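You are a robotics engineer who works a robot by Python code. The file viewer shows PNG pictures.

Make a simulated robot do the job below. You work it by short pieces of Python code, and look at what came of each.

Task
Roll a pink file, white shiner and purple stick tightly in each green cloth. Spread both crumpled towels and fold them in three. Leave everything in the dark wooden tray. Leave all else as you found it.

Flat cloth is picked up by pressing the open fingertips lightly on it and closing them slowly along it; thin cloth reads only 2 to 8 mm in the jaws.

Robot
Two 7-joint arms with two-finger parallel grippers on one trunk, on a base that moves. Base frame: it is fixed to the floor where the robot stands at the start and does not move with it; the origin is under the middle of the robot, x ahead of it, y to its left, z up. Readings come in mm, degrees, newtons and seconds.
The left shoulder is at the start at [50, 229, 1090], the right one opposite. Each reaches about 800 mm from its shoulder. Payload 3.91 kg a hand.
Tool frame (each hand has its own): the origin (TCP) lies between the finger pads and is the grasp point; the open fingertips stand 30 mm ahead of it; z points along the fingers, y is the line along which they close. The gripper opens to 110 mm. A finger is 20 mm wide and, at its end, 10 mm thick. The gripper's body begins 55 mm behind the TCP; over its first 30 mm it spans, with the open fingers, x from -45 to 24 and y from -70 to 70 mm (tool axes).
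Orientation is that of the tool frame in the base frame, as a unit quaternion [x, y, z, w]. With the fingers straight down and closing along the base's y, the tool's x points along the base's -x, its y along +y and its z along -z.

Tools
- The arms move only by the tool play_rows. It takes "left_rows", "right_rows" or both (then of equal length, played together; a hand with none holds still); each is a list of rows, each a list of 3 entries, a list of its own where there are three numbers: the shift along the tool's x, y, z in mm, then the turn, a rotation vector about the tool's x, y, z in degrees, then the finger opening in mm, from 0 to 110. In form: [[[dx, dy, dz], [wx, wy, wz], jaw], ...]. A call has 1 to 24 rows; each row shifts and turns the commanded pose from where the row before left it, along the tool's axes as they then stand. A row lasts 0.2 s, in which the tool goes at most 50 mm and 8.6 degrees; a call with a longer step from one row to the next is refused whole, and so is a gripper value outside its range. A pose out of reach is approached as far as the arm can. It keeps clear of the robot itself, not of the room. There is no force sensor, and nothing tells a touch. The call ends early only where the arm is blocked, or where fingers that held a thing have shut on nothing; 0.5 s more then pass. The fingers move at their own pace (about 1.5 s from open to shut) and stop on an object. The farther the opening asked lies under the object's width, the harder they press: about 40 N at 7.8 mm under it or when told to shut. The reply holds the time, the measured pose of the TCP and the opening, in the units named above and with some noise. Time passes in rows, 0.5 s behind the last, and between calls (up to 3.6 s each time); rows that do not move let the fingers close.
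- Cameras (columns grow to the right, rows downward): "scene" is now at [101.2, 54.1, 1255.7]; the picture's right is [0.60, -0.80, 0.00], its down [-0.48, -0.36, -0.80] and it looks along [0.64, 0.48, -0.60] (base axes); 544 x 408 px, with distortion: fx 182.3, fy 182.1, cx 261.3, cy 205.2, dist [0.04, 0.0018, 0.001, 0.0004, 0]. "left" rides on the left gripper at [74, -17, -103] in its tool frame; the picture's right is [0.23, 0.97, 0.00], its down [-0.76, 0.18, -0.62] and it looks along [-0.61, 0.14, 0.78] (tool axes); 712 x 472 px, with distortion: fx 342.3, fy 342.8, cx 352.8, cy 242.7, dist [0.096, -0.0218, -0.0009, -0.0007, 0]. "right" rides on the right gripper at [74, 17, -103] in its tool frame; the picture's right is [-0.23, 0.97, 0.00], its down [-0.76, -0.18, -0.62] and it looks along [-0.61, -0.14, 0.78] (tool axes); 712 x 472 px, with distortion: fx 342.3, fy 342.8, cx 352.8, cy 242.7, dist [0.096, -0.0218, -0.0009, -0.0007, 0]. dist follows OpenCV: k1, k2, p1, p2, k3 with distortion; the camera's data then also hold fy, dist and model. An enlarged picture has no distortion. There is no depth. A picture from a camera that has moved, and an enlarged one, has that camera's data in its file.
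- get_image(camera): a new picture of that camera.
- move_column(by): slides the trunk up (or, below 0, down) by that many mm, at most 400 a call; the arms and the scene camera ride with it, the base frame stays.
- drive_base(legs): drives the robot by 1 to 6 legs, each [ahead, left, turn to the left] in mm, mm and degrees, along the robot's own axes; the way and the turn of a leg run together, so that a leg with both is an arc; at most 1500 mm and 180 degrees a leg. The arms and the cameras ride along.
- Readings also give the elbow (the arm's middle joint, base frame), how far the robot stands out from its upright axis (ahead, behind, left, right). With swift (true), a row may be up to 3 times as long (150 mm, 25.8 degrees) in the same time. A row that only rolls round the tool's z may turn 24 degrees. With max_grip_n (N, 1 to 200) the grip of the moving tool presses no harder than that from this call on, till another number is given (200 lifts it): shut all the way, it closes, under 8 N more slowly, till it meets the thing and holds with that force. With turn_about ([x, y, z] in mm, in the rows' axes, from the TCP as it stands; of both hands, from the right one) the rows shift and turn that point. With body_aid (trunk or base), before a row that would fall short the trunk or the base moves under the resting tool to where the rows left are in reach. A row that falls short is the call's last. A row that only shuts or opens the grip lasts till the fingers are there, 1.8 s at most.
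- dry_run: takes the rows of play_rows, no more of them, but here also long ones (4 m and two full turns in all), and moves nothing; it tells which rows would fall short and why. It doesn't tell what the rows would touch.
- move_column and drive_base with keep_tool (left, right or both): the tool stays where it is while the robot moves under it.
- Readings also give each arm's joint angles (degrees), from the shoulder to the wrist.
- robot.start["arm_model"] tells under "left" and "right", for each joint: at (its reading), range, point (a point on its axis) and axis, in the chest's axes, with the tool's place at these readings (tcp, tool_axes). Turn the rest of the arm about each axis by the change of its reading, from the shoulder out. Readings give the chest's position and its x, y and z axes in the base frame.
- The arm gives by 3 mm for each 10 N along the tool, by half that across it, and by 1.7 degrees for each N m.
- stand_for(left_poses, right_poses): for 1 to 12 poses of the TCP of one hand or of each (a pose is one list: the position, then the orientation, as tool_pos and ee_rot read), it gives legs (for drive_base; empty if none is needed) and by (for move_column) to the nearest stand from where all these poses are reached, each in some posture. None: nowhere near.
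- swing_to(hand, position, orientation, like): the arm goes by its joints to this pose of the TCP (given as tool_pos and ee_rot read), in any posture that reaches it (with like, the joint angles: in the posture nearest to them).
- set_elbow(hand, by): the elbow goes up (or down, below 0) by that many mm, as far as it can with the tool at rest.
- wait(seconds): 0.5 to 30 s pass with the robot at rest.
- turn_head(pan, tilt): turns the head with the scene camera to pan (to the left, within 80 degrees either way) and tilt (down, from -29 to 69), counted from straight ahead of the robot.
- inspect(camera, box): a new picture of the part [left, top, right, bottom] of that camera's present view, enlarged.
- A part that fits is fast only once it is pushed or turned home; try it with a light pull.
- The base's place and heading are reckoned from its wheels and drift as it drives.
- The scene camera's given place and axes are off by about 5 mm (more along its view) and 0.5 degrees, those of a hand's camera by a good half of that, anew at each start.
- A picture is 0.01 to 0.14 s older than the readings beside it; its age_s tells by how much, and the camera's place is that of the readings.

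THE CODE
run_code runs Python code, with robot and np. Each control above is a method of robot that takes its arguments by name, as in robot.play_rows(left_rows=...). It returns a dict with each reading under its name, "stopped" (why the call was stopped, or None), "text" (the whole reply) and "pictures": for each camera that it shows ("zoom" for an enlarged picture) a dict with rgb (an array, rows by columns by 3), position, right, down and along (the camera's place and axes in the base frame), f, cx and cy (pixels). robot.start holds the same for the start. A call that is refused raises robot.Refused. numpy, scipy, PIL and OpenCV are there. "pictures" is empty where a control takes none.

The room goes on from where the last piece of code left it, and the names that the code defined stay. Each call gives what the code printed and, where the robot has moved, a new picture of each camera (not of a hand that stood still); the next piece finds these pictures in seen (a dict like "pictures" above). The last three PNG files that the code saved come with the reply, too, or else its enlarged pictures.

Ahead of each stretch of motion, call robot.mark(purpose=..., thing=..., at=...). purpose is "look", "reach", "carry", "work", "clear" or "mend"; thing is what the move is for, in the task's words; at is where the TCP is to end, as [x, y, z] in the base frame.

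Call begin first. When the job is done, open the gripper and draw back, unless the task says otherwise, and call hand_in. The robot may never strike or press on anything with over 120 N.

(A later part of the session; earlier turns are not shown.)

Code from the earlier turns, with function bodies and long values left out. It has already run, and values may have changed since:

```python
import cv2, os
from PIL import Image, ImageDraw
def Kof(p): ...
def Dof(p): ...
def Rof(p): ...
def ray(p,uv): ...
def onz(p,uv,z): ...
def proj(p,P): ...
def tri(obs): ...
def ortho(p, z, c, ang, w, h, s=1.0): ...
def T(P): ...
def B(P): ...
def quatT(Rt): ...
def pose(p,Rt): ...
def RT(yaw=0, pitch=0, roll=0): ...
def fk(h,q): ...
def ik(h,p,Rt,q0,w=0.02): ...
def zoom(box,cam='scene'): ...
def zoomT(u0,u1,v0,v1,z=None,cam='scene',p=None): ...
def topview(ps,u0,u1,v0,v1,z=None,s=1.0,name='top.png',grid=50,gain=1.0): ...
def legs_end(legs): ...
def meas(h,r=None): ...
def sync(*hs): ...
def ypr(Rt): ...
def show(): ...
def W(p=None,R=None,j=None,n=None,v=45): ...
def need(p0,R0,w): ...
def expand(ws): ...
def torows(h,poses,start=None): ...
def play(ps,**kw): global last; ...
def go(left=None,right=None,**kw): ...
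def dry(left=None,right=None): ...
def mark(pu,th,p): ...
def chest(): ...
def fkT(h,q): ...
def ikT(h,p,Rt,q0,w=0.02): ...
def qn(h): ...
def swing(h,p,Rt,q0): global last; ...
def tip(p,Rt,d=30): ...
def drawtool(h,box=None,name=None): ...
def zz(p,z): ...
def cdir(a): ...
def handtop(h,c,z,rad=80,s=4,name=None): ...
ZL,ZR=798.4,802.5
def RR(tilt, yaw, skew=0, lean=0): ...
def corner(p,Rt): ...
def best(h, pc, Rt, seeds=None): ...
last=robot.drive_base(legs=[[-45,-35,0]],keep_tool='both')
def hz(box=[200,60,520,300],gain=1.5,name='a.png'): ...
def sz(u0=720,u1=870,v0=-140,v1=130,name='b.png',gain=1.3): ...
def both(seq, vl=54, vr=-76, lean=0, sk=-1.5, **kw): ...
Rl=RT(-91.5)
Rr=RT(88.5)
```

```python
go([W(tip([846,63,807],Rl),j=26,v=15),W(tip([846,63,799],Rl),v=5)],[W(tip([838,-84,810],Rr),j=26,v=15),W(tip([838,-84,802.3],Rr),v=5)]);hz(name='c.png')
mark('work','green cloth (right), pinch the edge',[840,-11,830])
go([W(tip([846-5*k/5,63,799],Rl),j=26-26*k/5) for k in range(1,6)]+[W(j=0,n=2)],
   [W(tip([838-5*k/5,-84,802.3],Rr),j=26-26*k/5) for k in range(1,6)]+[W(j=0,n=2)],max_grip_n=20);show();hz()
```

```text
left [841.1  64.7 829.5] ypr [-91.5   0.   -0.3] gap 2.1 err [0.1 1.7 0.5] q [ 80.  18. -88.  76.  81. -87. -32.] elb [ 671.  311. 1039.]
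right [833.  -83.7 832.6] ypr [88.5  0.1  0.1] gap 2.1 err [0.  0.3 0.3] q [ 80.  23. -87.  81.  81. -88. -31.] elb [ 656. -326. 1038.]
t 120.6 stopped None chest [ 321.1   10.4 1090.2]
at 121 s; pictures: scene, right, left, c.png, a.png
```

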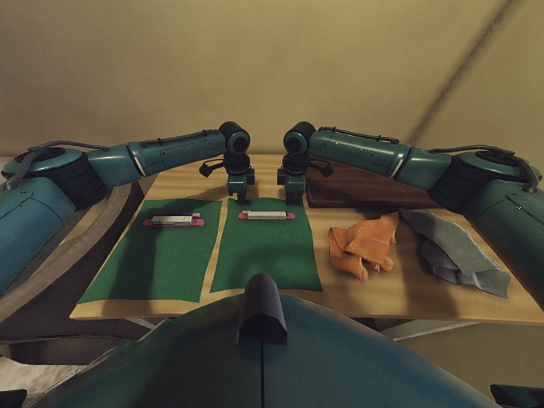

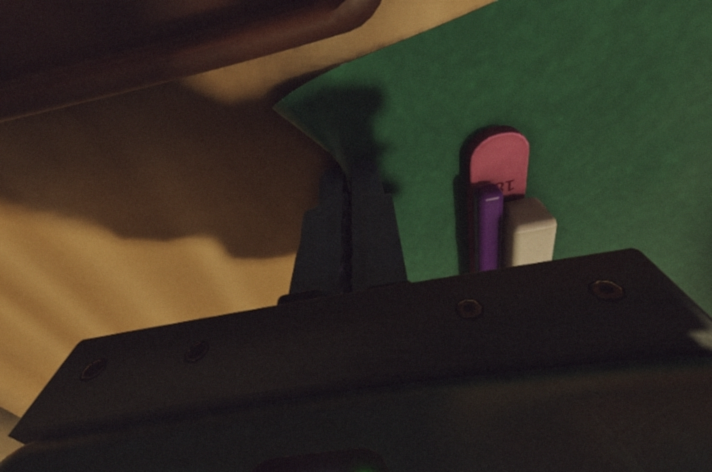

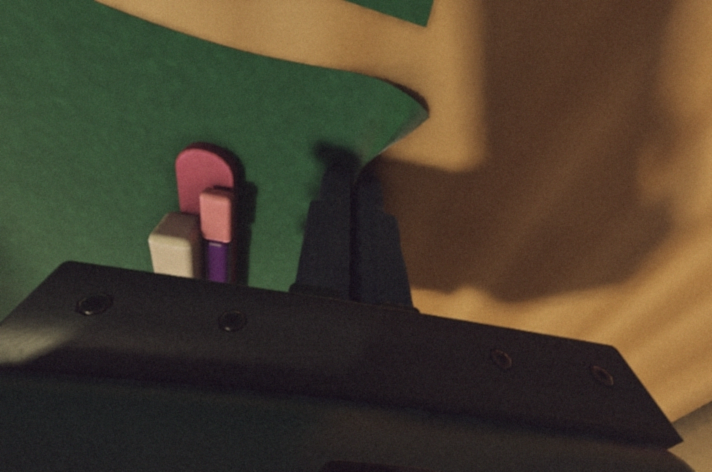

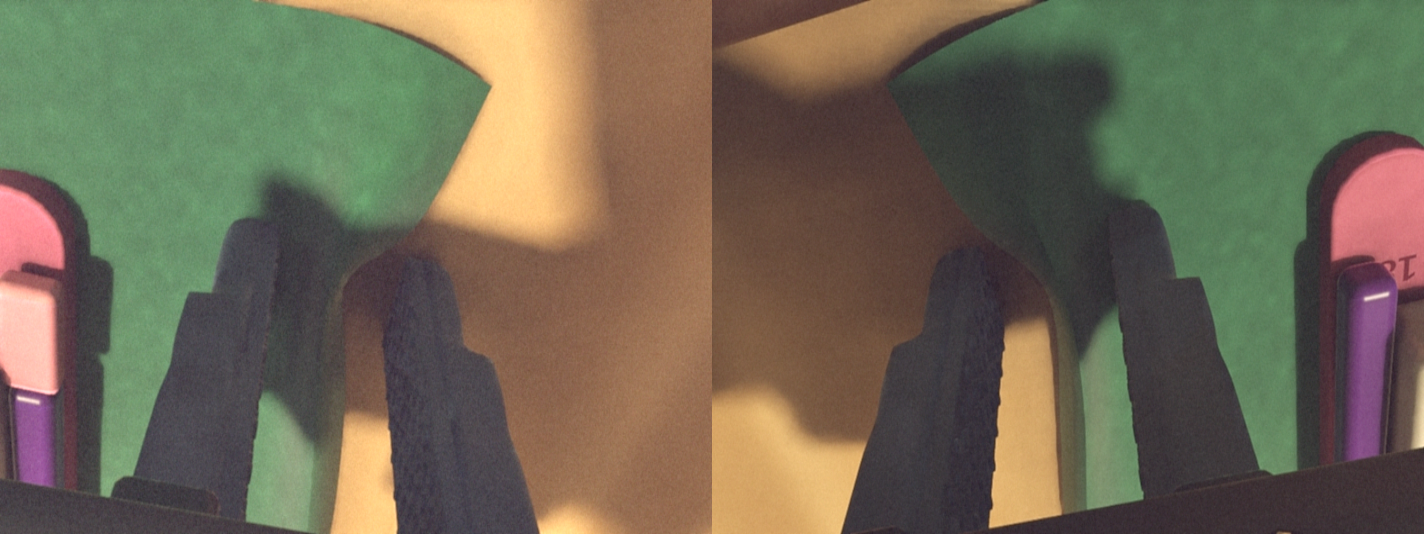

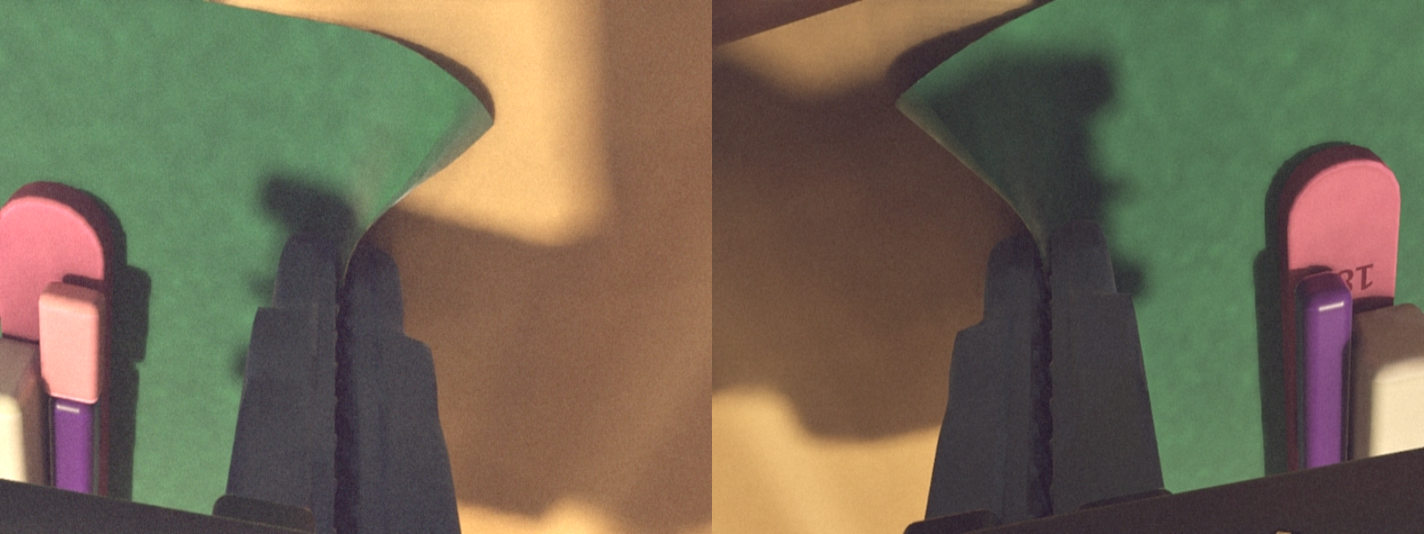

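```python
mark('work','green cloth (right), fold over the tools',[745,-11,848])
both([(837,818,0,0,dict(v=14)),(822,836,10,0,dict(v=14)),(800,846,24,0,dict(v=14)),(778,843,38,0,dict(v=14)),(762,831,52,0,dict(v=12))],vl=65,vr=-86);show();hz([130,0,590,345]);sz(u0=700,u1=850);
```

```text
left [737.9  66.6 849.9] ypr [-91.5   0.2  51.8] gap 2.1 err [-0.4  1.   0.4] q [  78.   27. -106.  129.   18.  -95.   17.] elb [ 653.  358. 1024.]
right [730.9 -83.8 852.7] ypr [ 88.7   0.1 -52.2] gap 2.1 err [ 0.1  1.6 -0.1] q [  76.   33. -105.  133.   16.  -96.   15.] elb [ 629. -373. 1020.]
t 123.9 stopped None chest [ 321.1   10.4 1089. ]
at 124 s; pictures: scene, right, left, a.png, b.png
```

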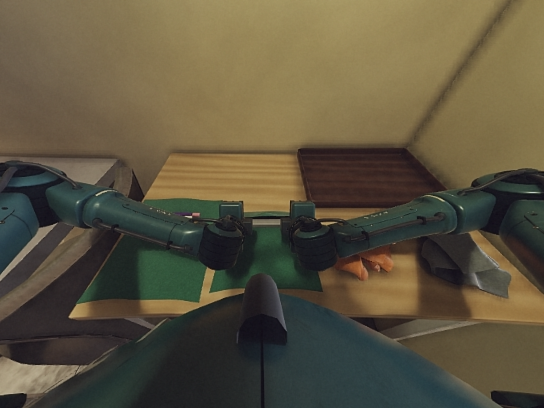

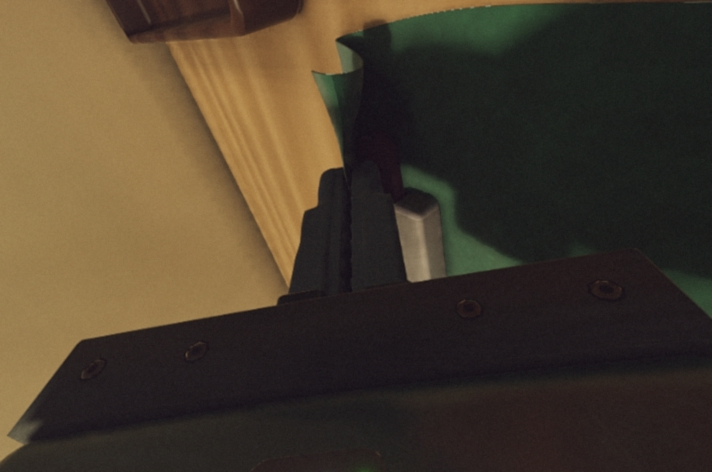

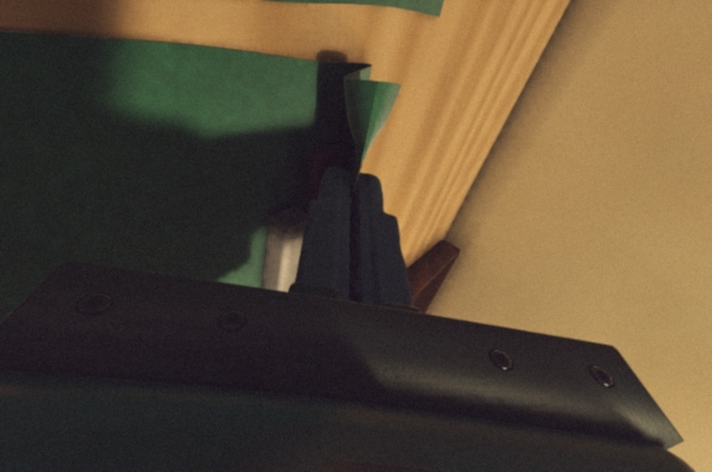

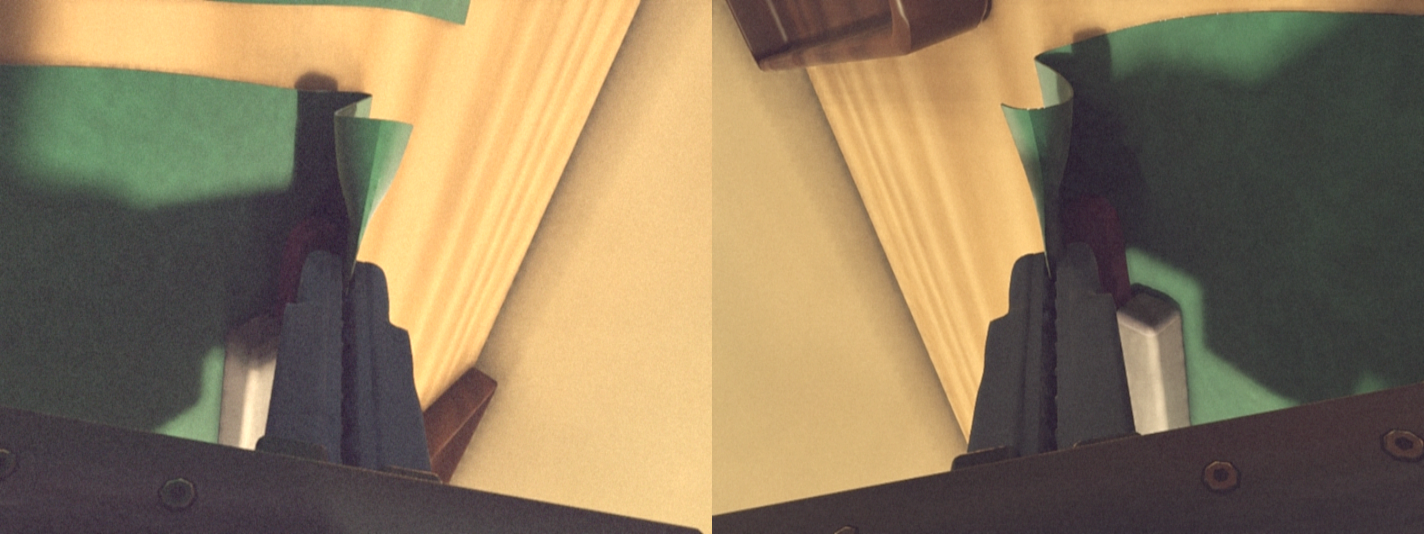

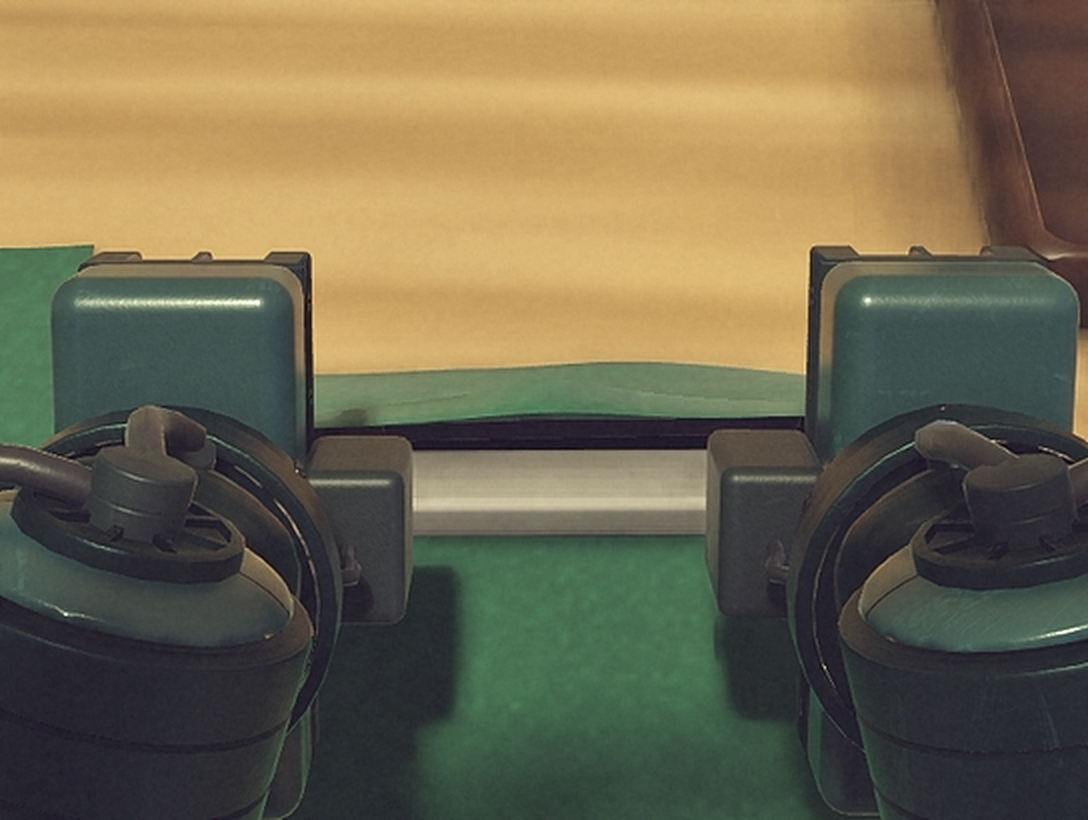

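```python
zb=zoomT(700,820,-70,50)
topview([zb],700,840,-90,70,z=810,s=6,grid=10,gain=1.6);
ims=[cv2.resize(zoom(b,h)['rgb'],(712,712)) for h,b in(('left',[240,40,440,240]),('right',[270,20,480,230]))]
Image.fromarray((255*np.clip(np.hstack(ims)/255.*2.5,0,1)**0.7).astype('u1')).save('a.png')
```

```text
at 124 s; pictures: top.png, a.png
```

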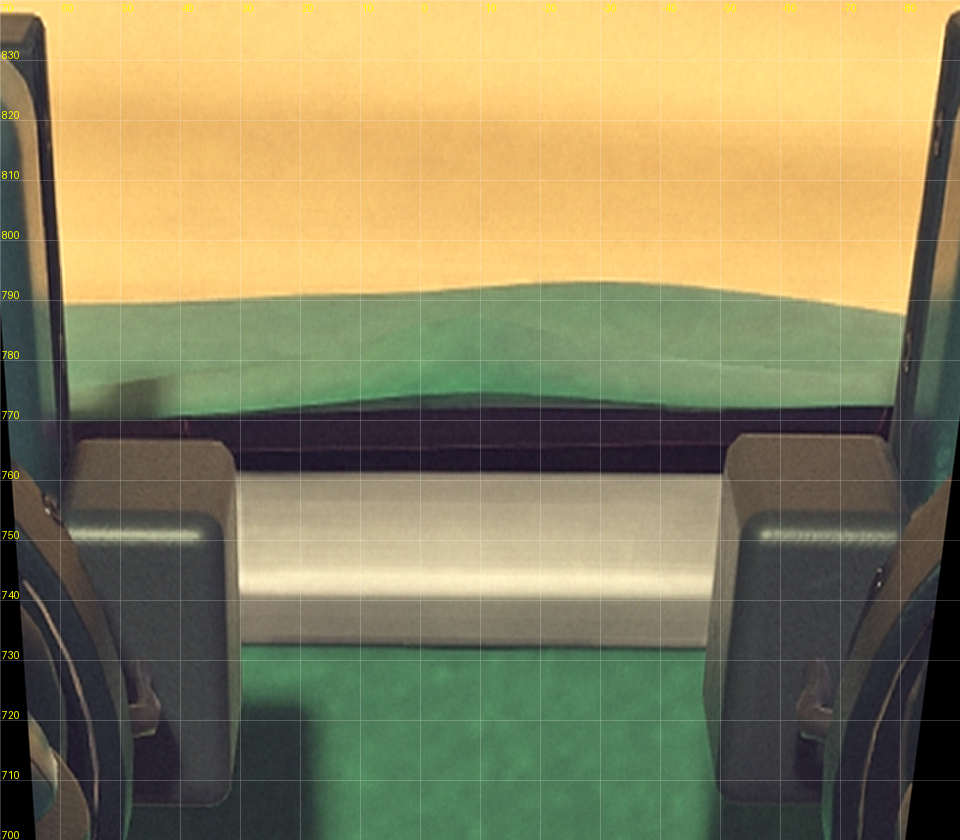

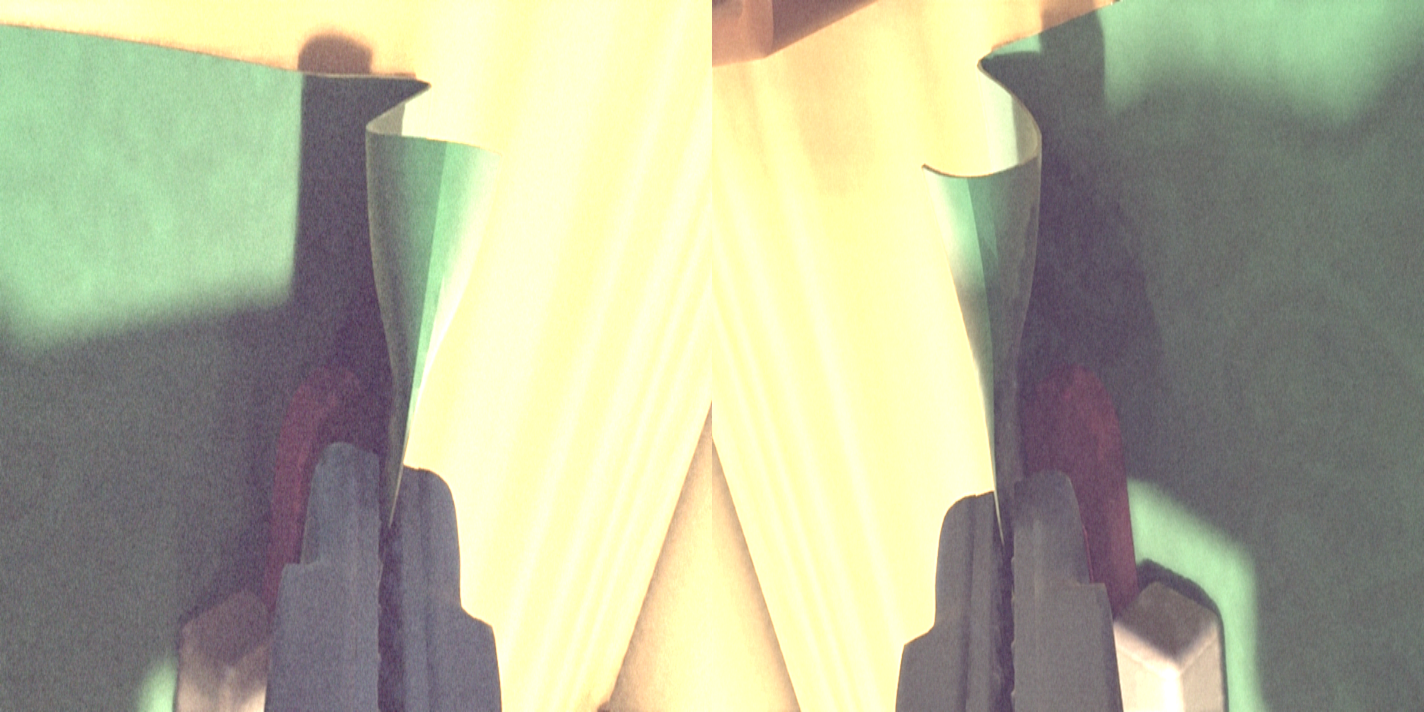

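```python
both([(746,826,48,0,dict(v=9)),(735,818,44,0,dict(v=8))],vl=66,vr=-87);hz([130,0,590,345],name='c.png')
both([(735,818,44,10,dict(n=2)),(708,813,35,10,dict(v=12)),(712,845,20,60,dict(v=25)),(745,860,0,66,dict(v=30))],vl=66,vr=-87);show();hz([130,0,590,345]);zb=sz(u0=670,u1=820);
```

```text
left [744.   67.6 889.8] ypr [-91.5  -0.   -0.2] gap 65.8 err [-1.   1.6 -0.2] q [ 82.  26. -82. 104.  84. -96. -14.] elb [ 660.  355. 1053.]
right [737.  -86.1 893.3] ypr [88.5 -0.1  0.2] gap 65.8 err [-0.5  0.9  0. ] q [ 82.  32. -82. 108.  85. -96. -14.] elb [ 638. -368. 1055.]
t 127.7 stopped None chest [ 320.9   10.3 1090. ]
at 128 s; pictures: scene, right, left, c.png, a.png, b.png
```

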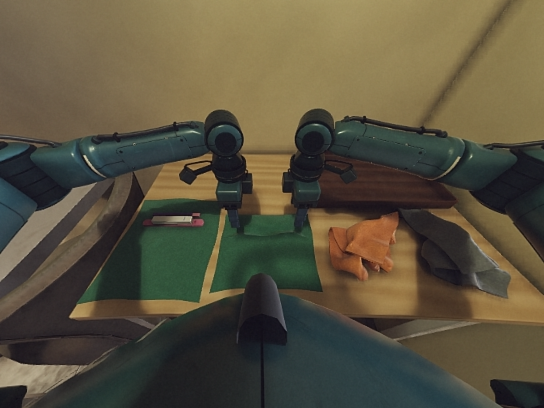

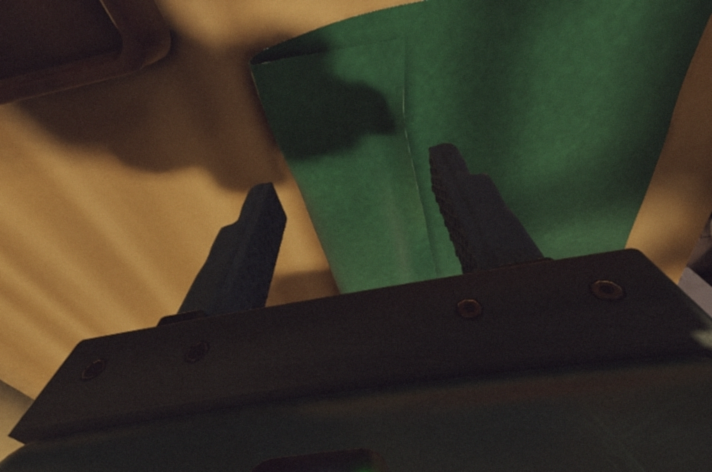

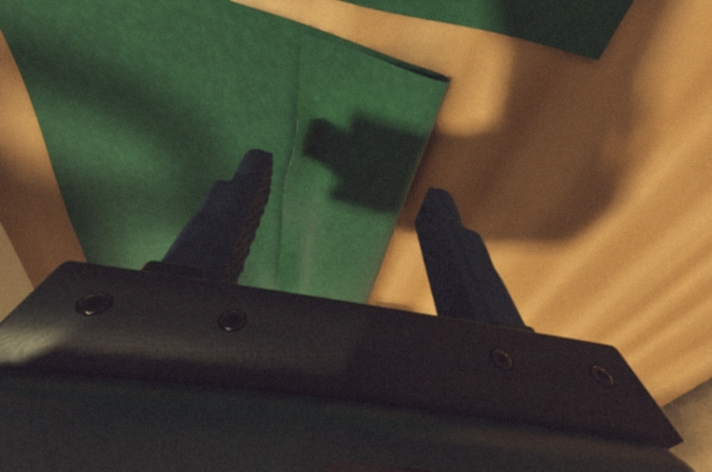

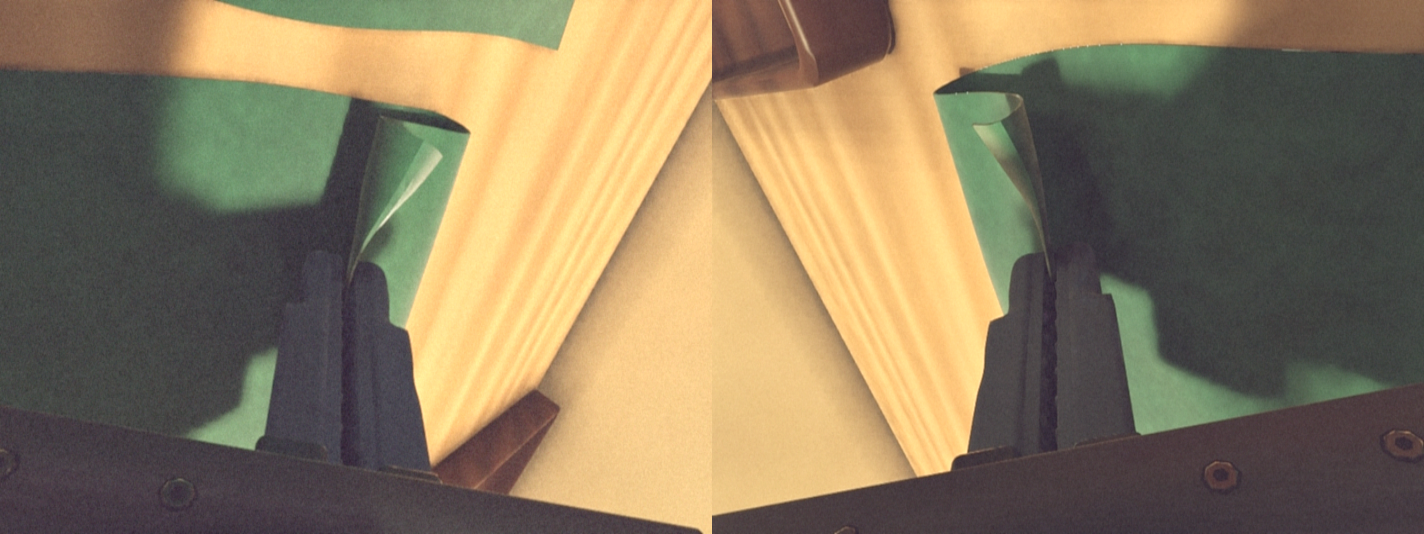

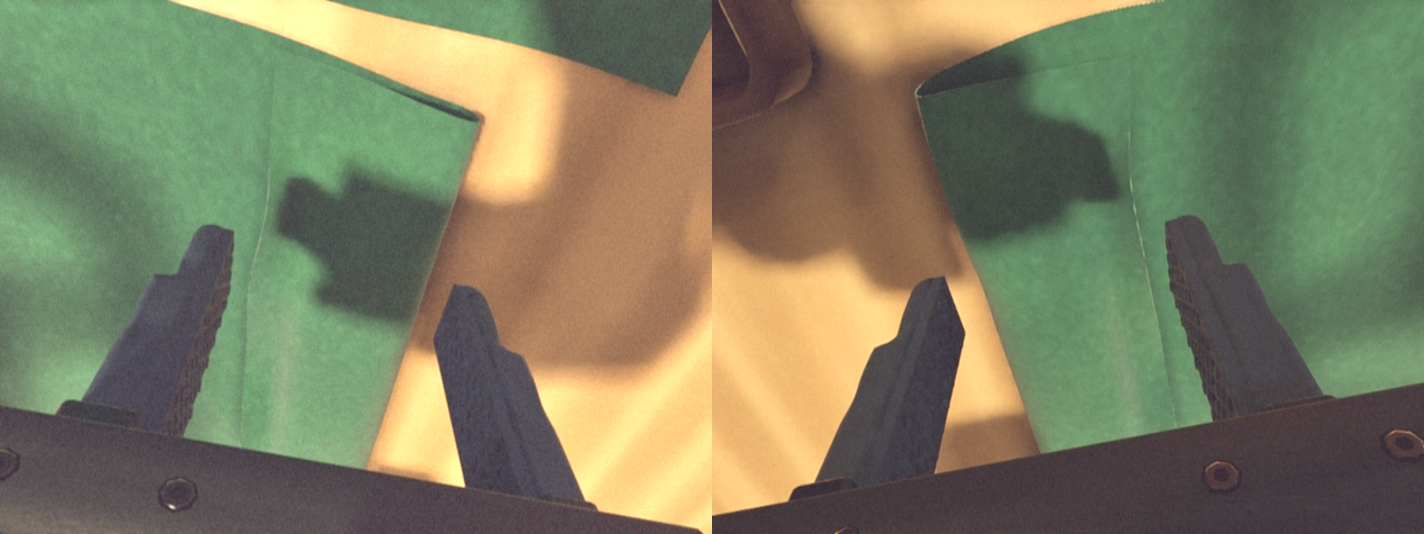

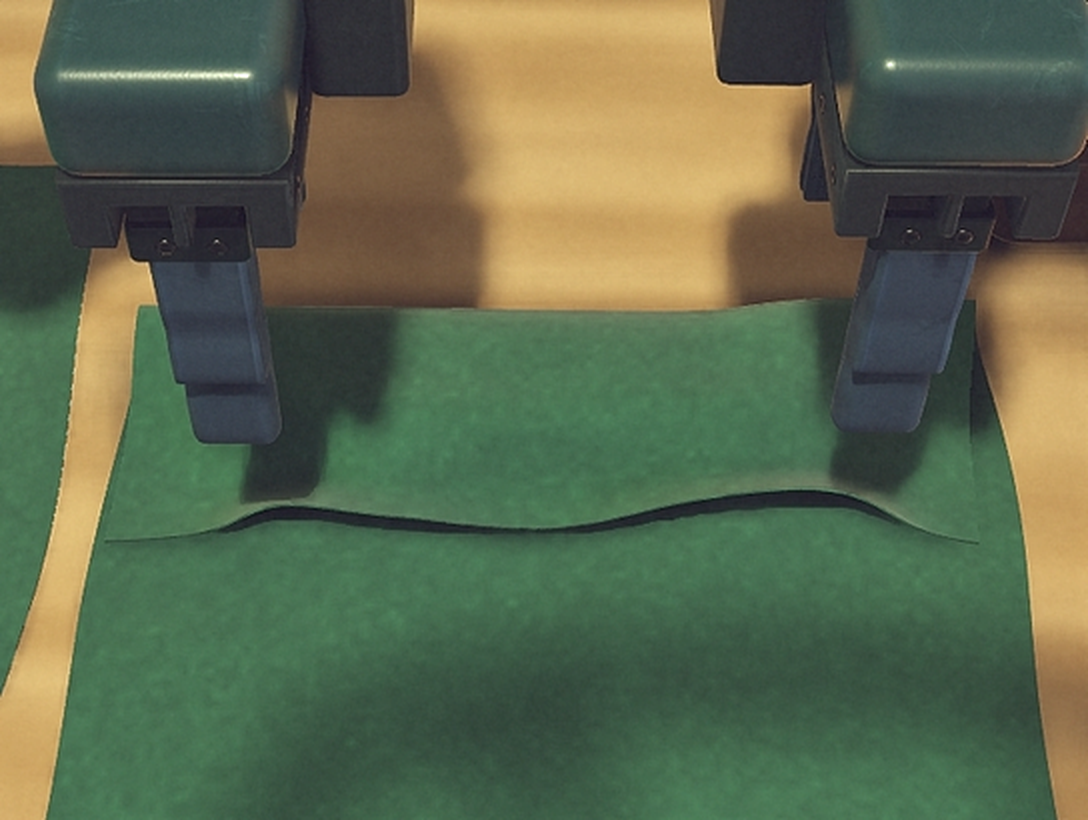

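```python
topview([zb],660,820,-160,140,z=808,s=4,grid=10,gain=1.6);
Image.fromarray(np.hstack([handtop('left',[745,50],ZL+6,75,4.5),handtop('right',[745,-70],ZR+6,75,4.5)])).point(lambda x:min(255,255*(x/170)**0.8)).save('a.png')
```

```text
at 128 s; pictures: top.png, a.png
```

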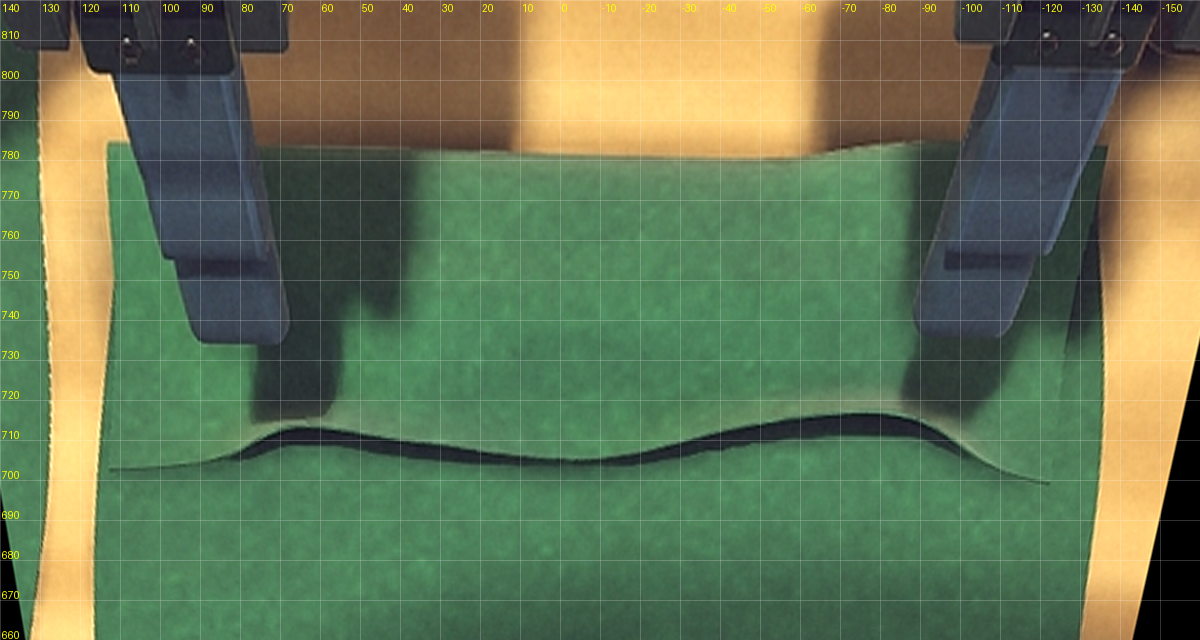

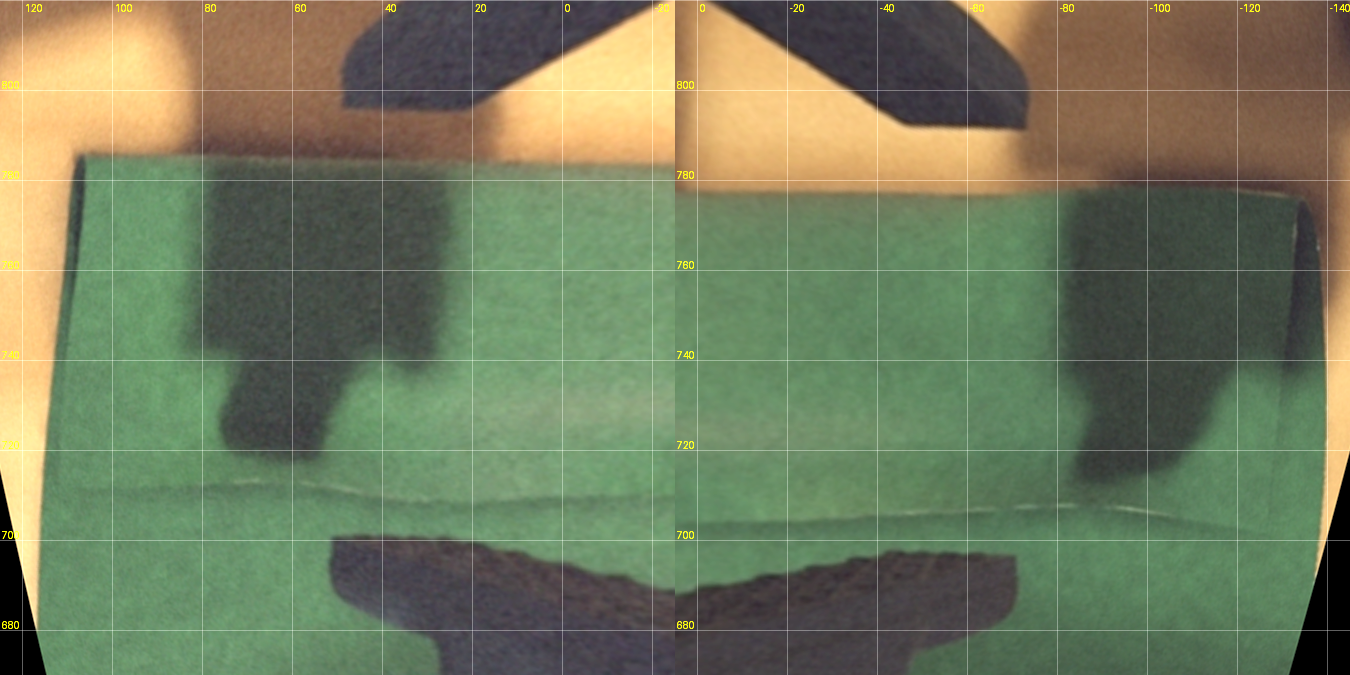

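```python
DR=np.array([-6.5,0,3.3])
VC=-9
def rp(h,u,z,t,d=30,off=42,lean=10,sk=-1):
    sg=1 if h=='left' else -1;Rm=RR(t,-90*sg,sk,lean)
    return tip(np.array([u,VC+sg*off,z])+(DR if h=='right' else 0),Rm,d),Rm
def seq(h,ss,**k):
    out=[]
    for s in ss:
        if s is None: out.append(W());continue
        o=dict(s[4]) if len(s)>4 else {};kk=dict(k)
        for key in('d','off','lean','sk'):
            if key in o: kk[key]=o.pop(key)
        p,Rm=rp(h,s[0],s[1],s[2],**kk);out.append(W(p,Rm,s[3],**o))
    return out
def two(ss,**k): return seq('left',ss,**k),seq('right',ss,**k)
ss=[(759,830,-3,66,dict(v=25)),(759,805.5,-3,66,dict(v=10))]
dry(*two(ss+[(765,822,30,0),(775,834,65,0)]))
dry(seq('left',[(790,850,-25,40),(770,815,-25,40)]),seq('right',[(775,834,65,0)]))
```

```text
every row is in reach
every row is in reach
at 128 s; pictures: scene
```

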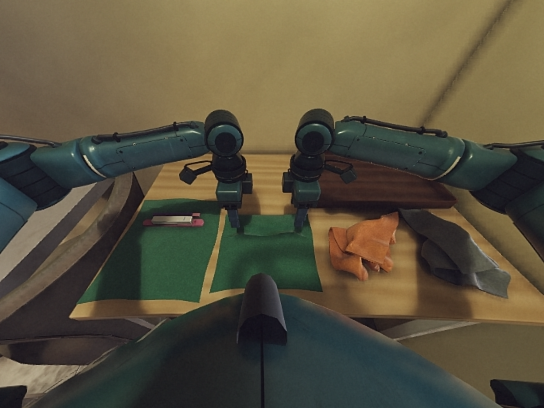

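```python
mark('work','green cloth (right), roll',rp('right',759,805,0)[0])
go(*two(ss));hz([130,0,590,345],name='c.png');show()
go(*two([(759,805,-2,0)]),max_grip_n=10);show();hz([130,0,590,345]);zb=sz(u0=670,u1=820);
```

```text
left [760.2  39.3 834.9] ypr [-90.4   9.9  -2.7] gap 65.8 err [-0.4  1.1 -0.1] q [ 74.  25. -83.  97.  82. -84. -20.] elb [ 654.  349. 1016.]
right [754.1 -55.  838.5] ypr [88.3  9.9  3.1] gap 65.8 err [0.2 1.2 0.2] q [ 74.  30. -81. 100.  82. -85. -20.] elb [ 636. -360. 1015.]
t 129.1 stopped None chest [ 321.    10.2 1090.5]
left [759.8  39.4 834.9] ypr [-90.5  10.   -2. ] gap 49.1 err [-0.3  1.2  0.4] q [ 74.  25. -83.  98.  81. -83. -19.] elb [ 653.  351. 1016.]
right [753.4 -55.5 838.3] ypr [88.5 10.   1.8] gap 48.1 err [-0.   0.7  0.5] q [ 74.  30. -82. 102.  81. -84. -20.] elb [ 634. -362. 1016.]
t 130.3 stopped None chest [ 320.9   10.2 1090.5]
at 131 s; pictures: scene, right, left, c.png, a.png, b.png
```

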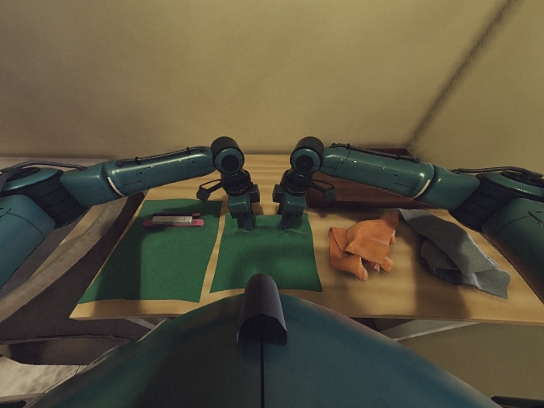

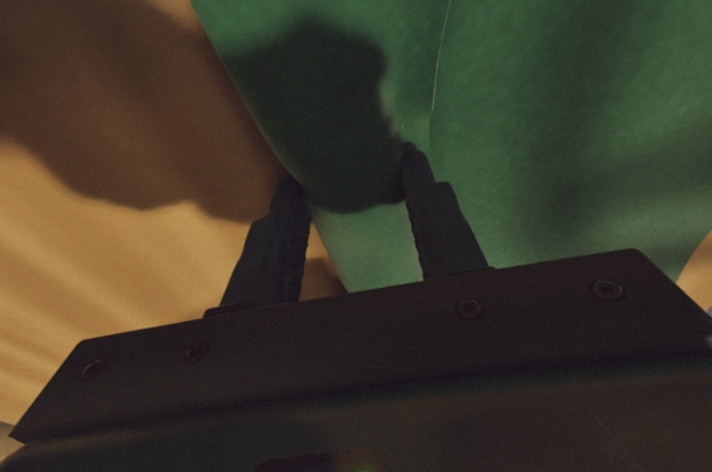

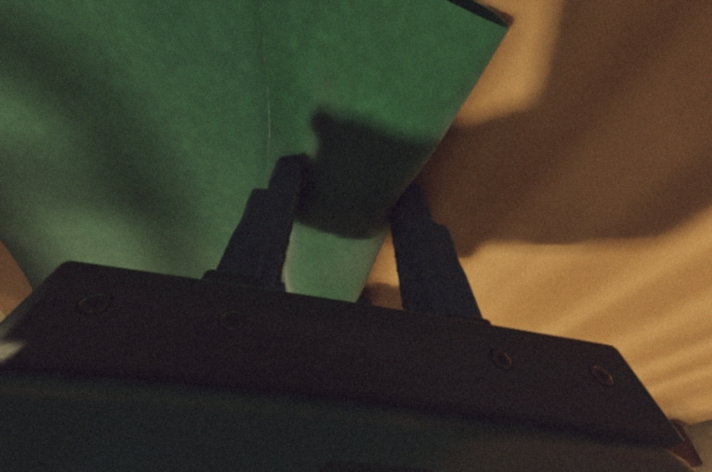

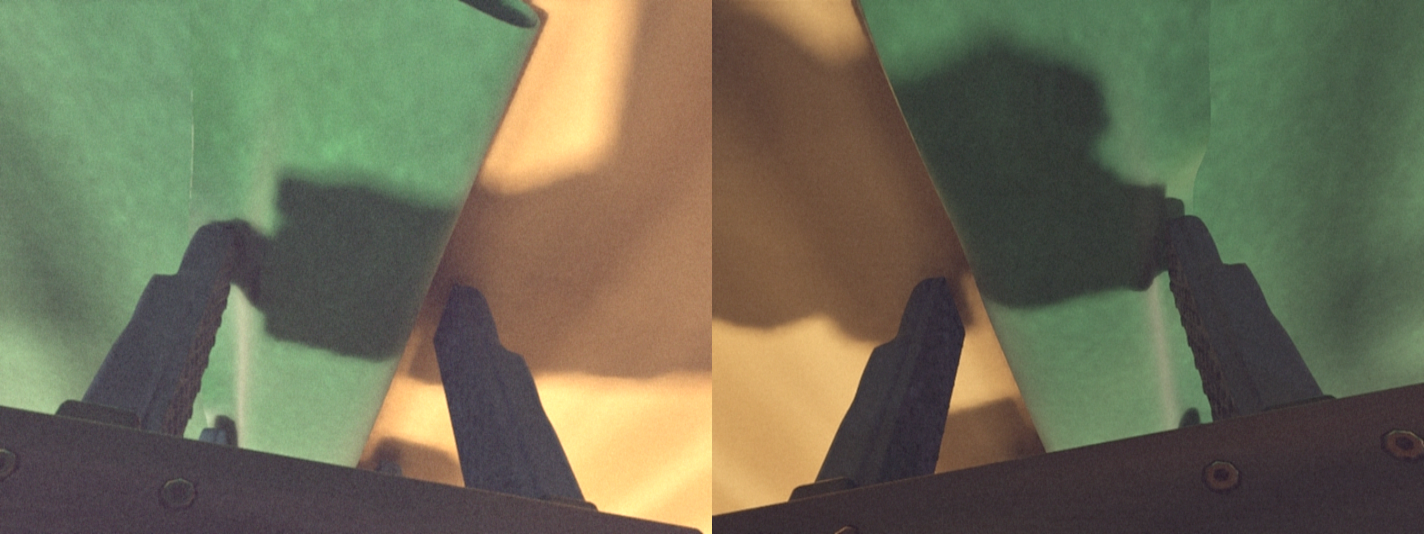

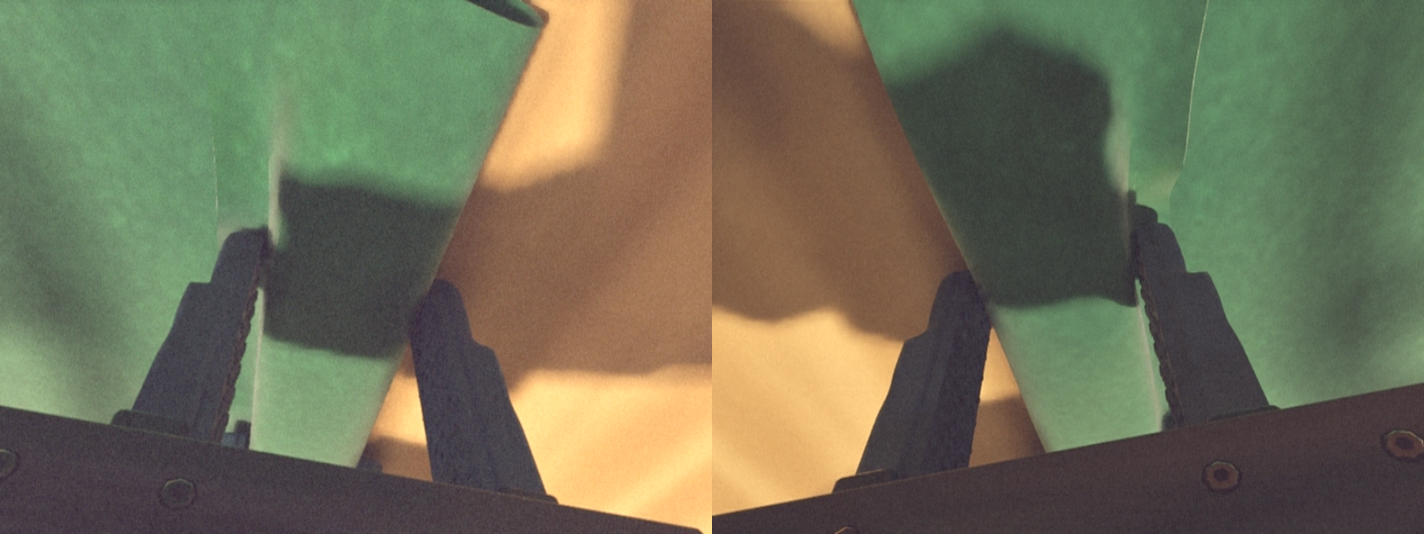

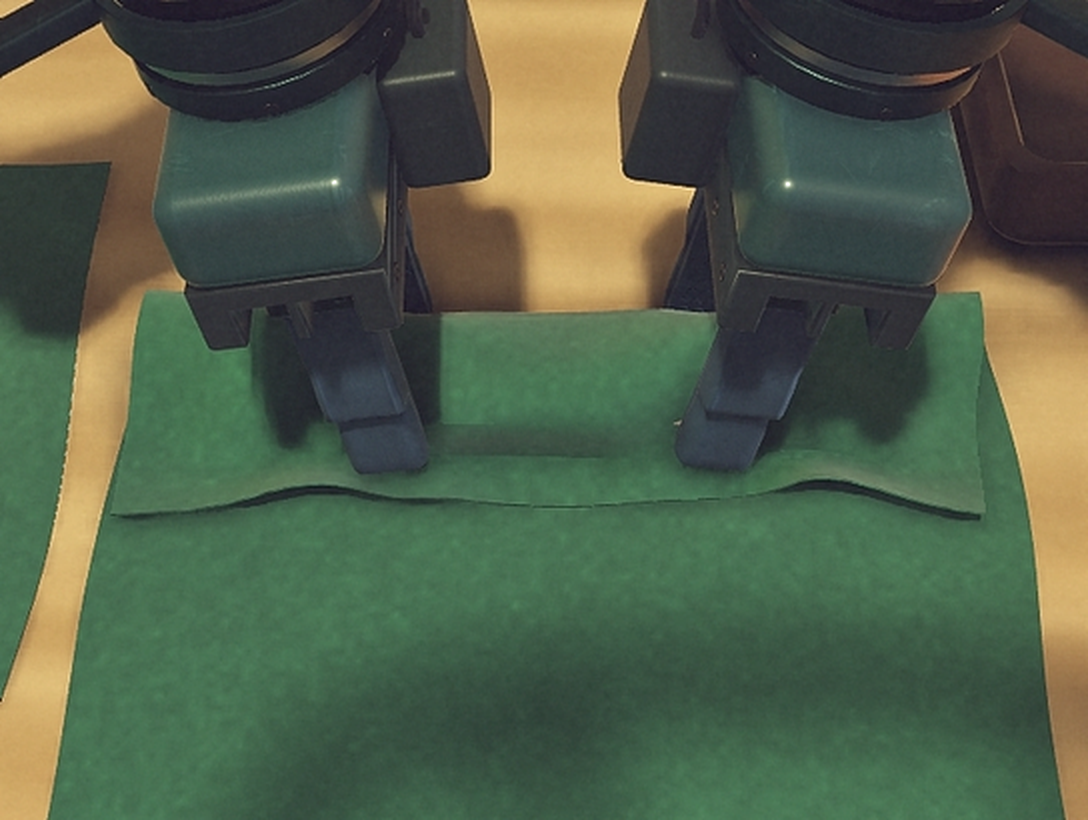

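```python
go(*two([(762,816,14,0),(767,826,33,0),(772,834,51,0),(776,838,65,0)]));show();hz([130,0,590,345]);zb=sz(u0=690,u1=840);
```

```text
STOPPED stopped in row 6 (left hand): the held thing left the tool; the commanded pose is now the measured one
left [750.2  40.4 851.3] ypr [-96.8   8.1  36.1] gap 23.4 err [0. 0. 0.] q [ 74.  30. -92. 123.  37. -81.   3.] elb [ 642.  376. 1013.]
right [743.8 -55.6 854.3] ypr [ 95.    8.2 -36.1] gap 24.4 err [0. 0. 0.] q [ 73.  36. -91. 127.  37. -80.   2.] elb [ 619. -387. 1014.]
t 135.4 stopped stopped in row 6 (left hand): the held thing left the tool; the commanded pose is now the measured one chest [ 320.9   10.3 1089.9]
at 136 s; pictures: scene, right, left, a.png, b.png
```

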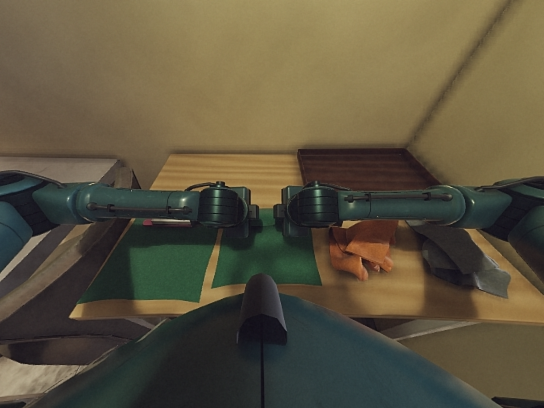

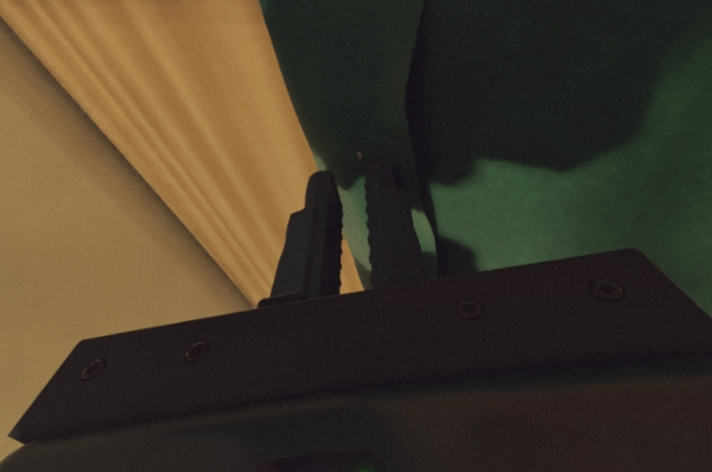

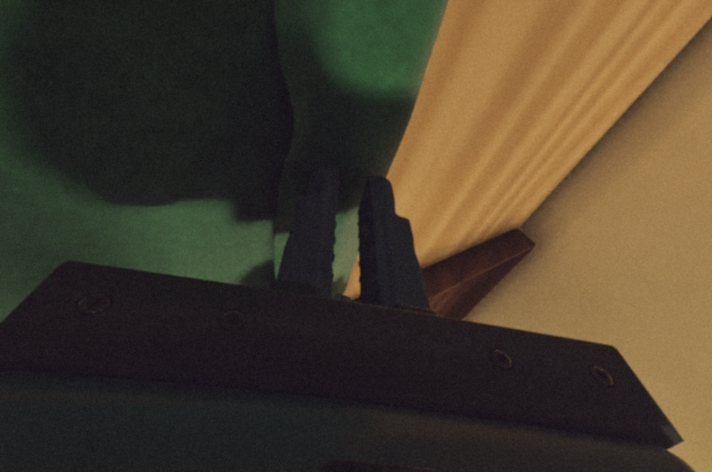

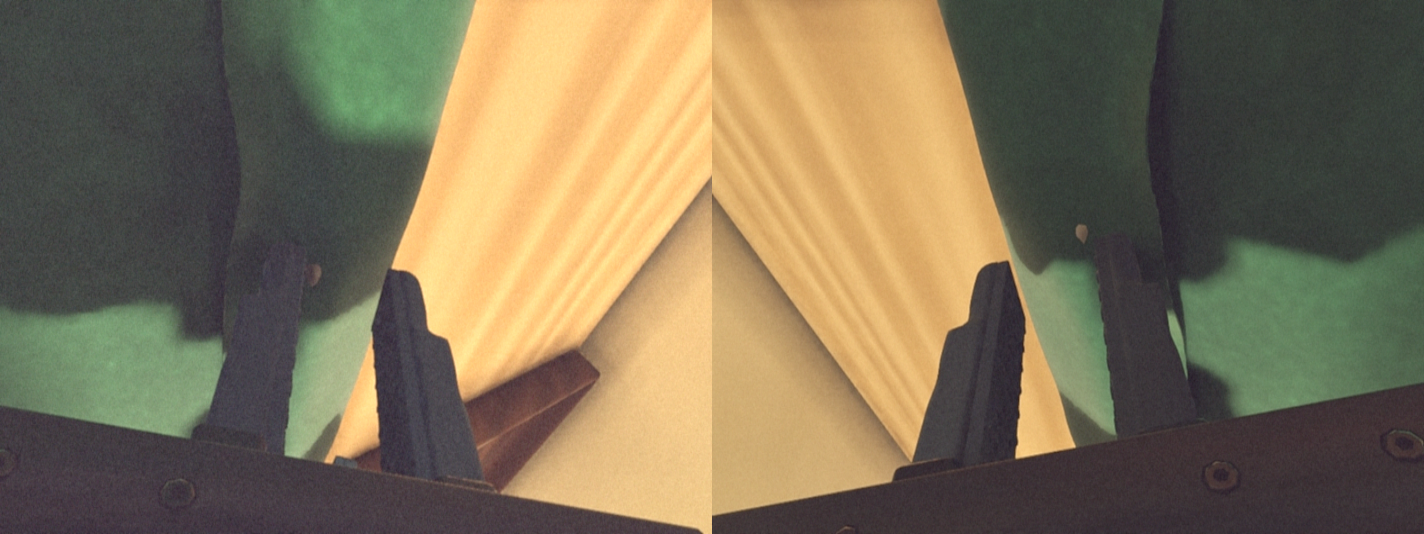

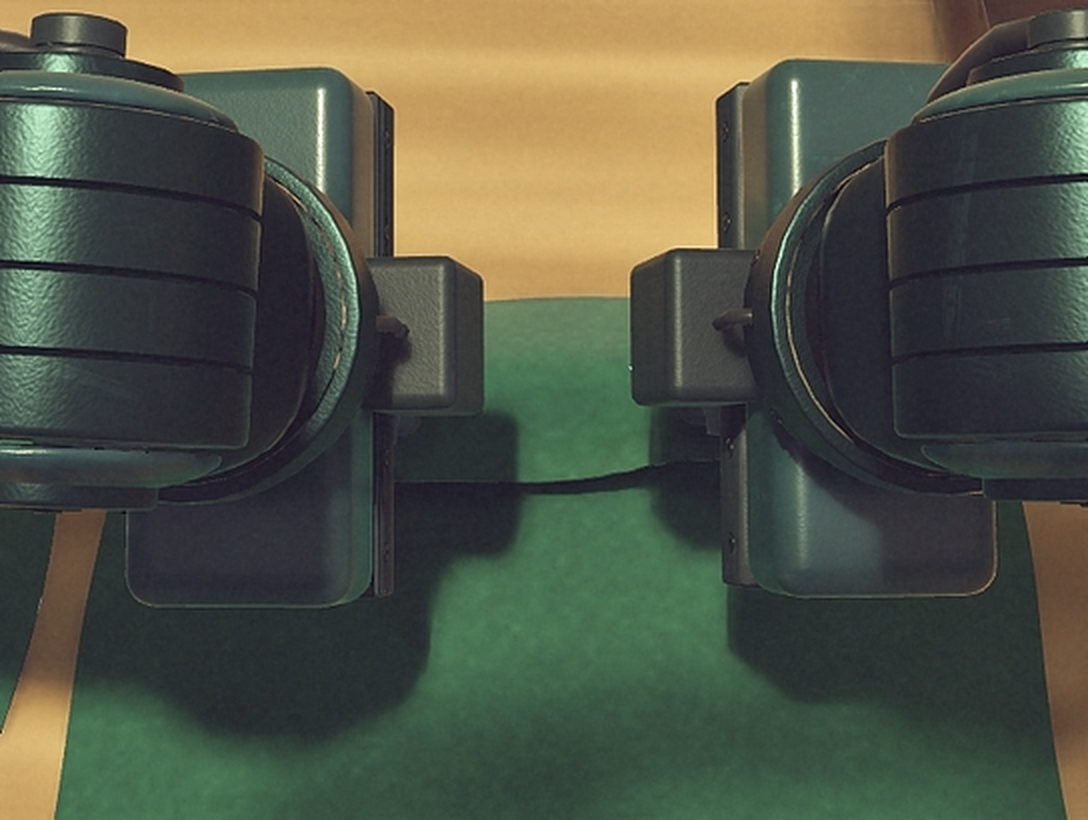

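```python
mark('mend','green cloth (right), grip again',rp('right',765,850,0)[0])
go(*two([(765,850,0,66,dict(off=46,lean=6))]));show();hz([130,0,590,345]);zb=sz(u0=690,u1=840)
Image.fromarray(np.hstack([handtop('left',[765,40],ZL+6,75,4.5),handtop('right',[765,-60],ZR+6,75,4.5)])).point(lambda x:min(255,255*(x/170)**0.8)).save('c.png')
```

```text
left [765.   40.  880.4] ypr [-91.1   6.   -0.2] gap 65.8 err [-0.1 -0.2  0.6] q [ 79.  23. -80.  98.  83. -91. -17.] elb [ 662.  341. 1039.]
right [758.1 -57.5 883.8] ypr [89.   6.1 -0.2] gap 65.8 err [-0.3  0.6  0.7] q [ 80.  29. -80. 102.  84. -91. -17.] elb [ 644. -355. 1042.]
t 137.9 stopped None chest [ 320.8   10.4 1089.9]
at 138 s; pictures: scene, right, left, a.png, b.png, c.png
```

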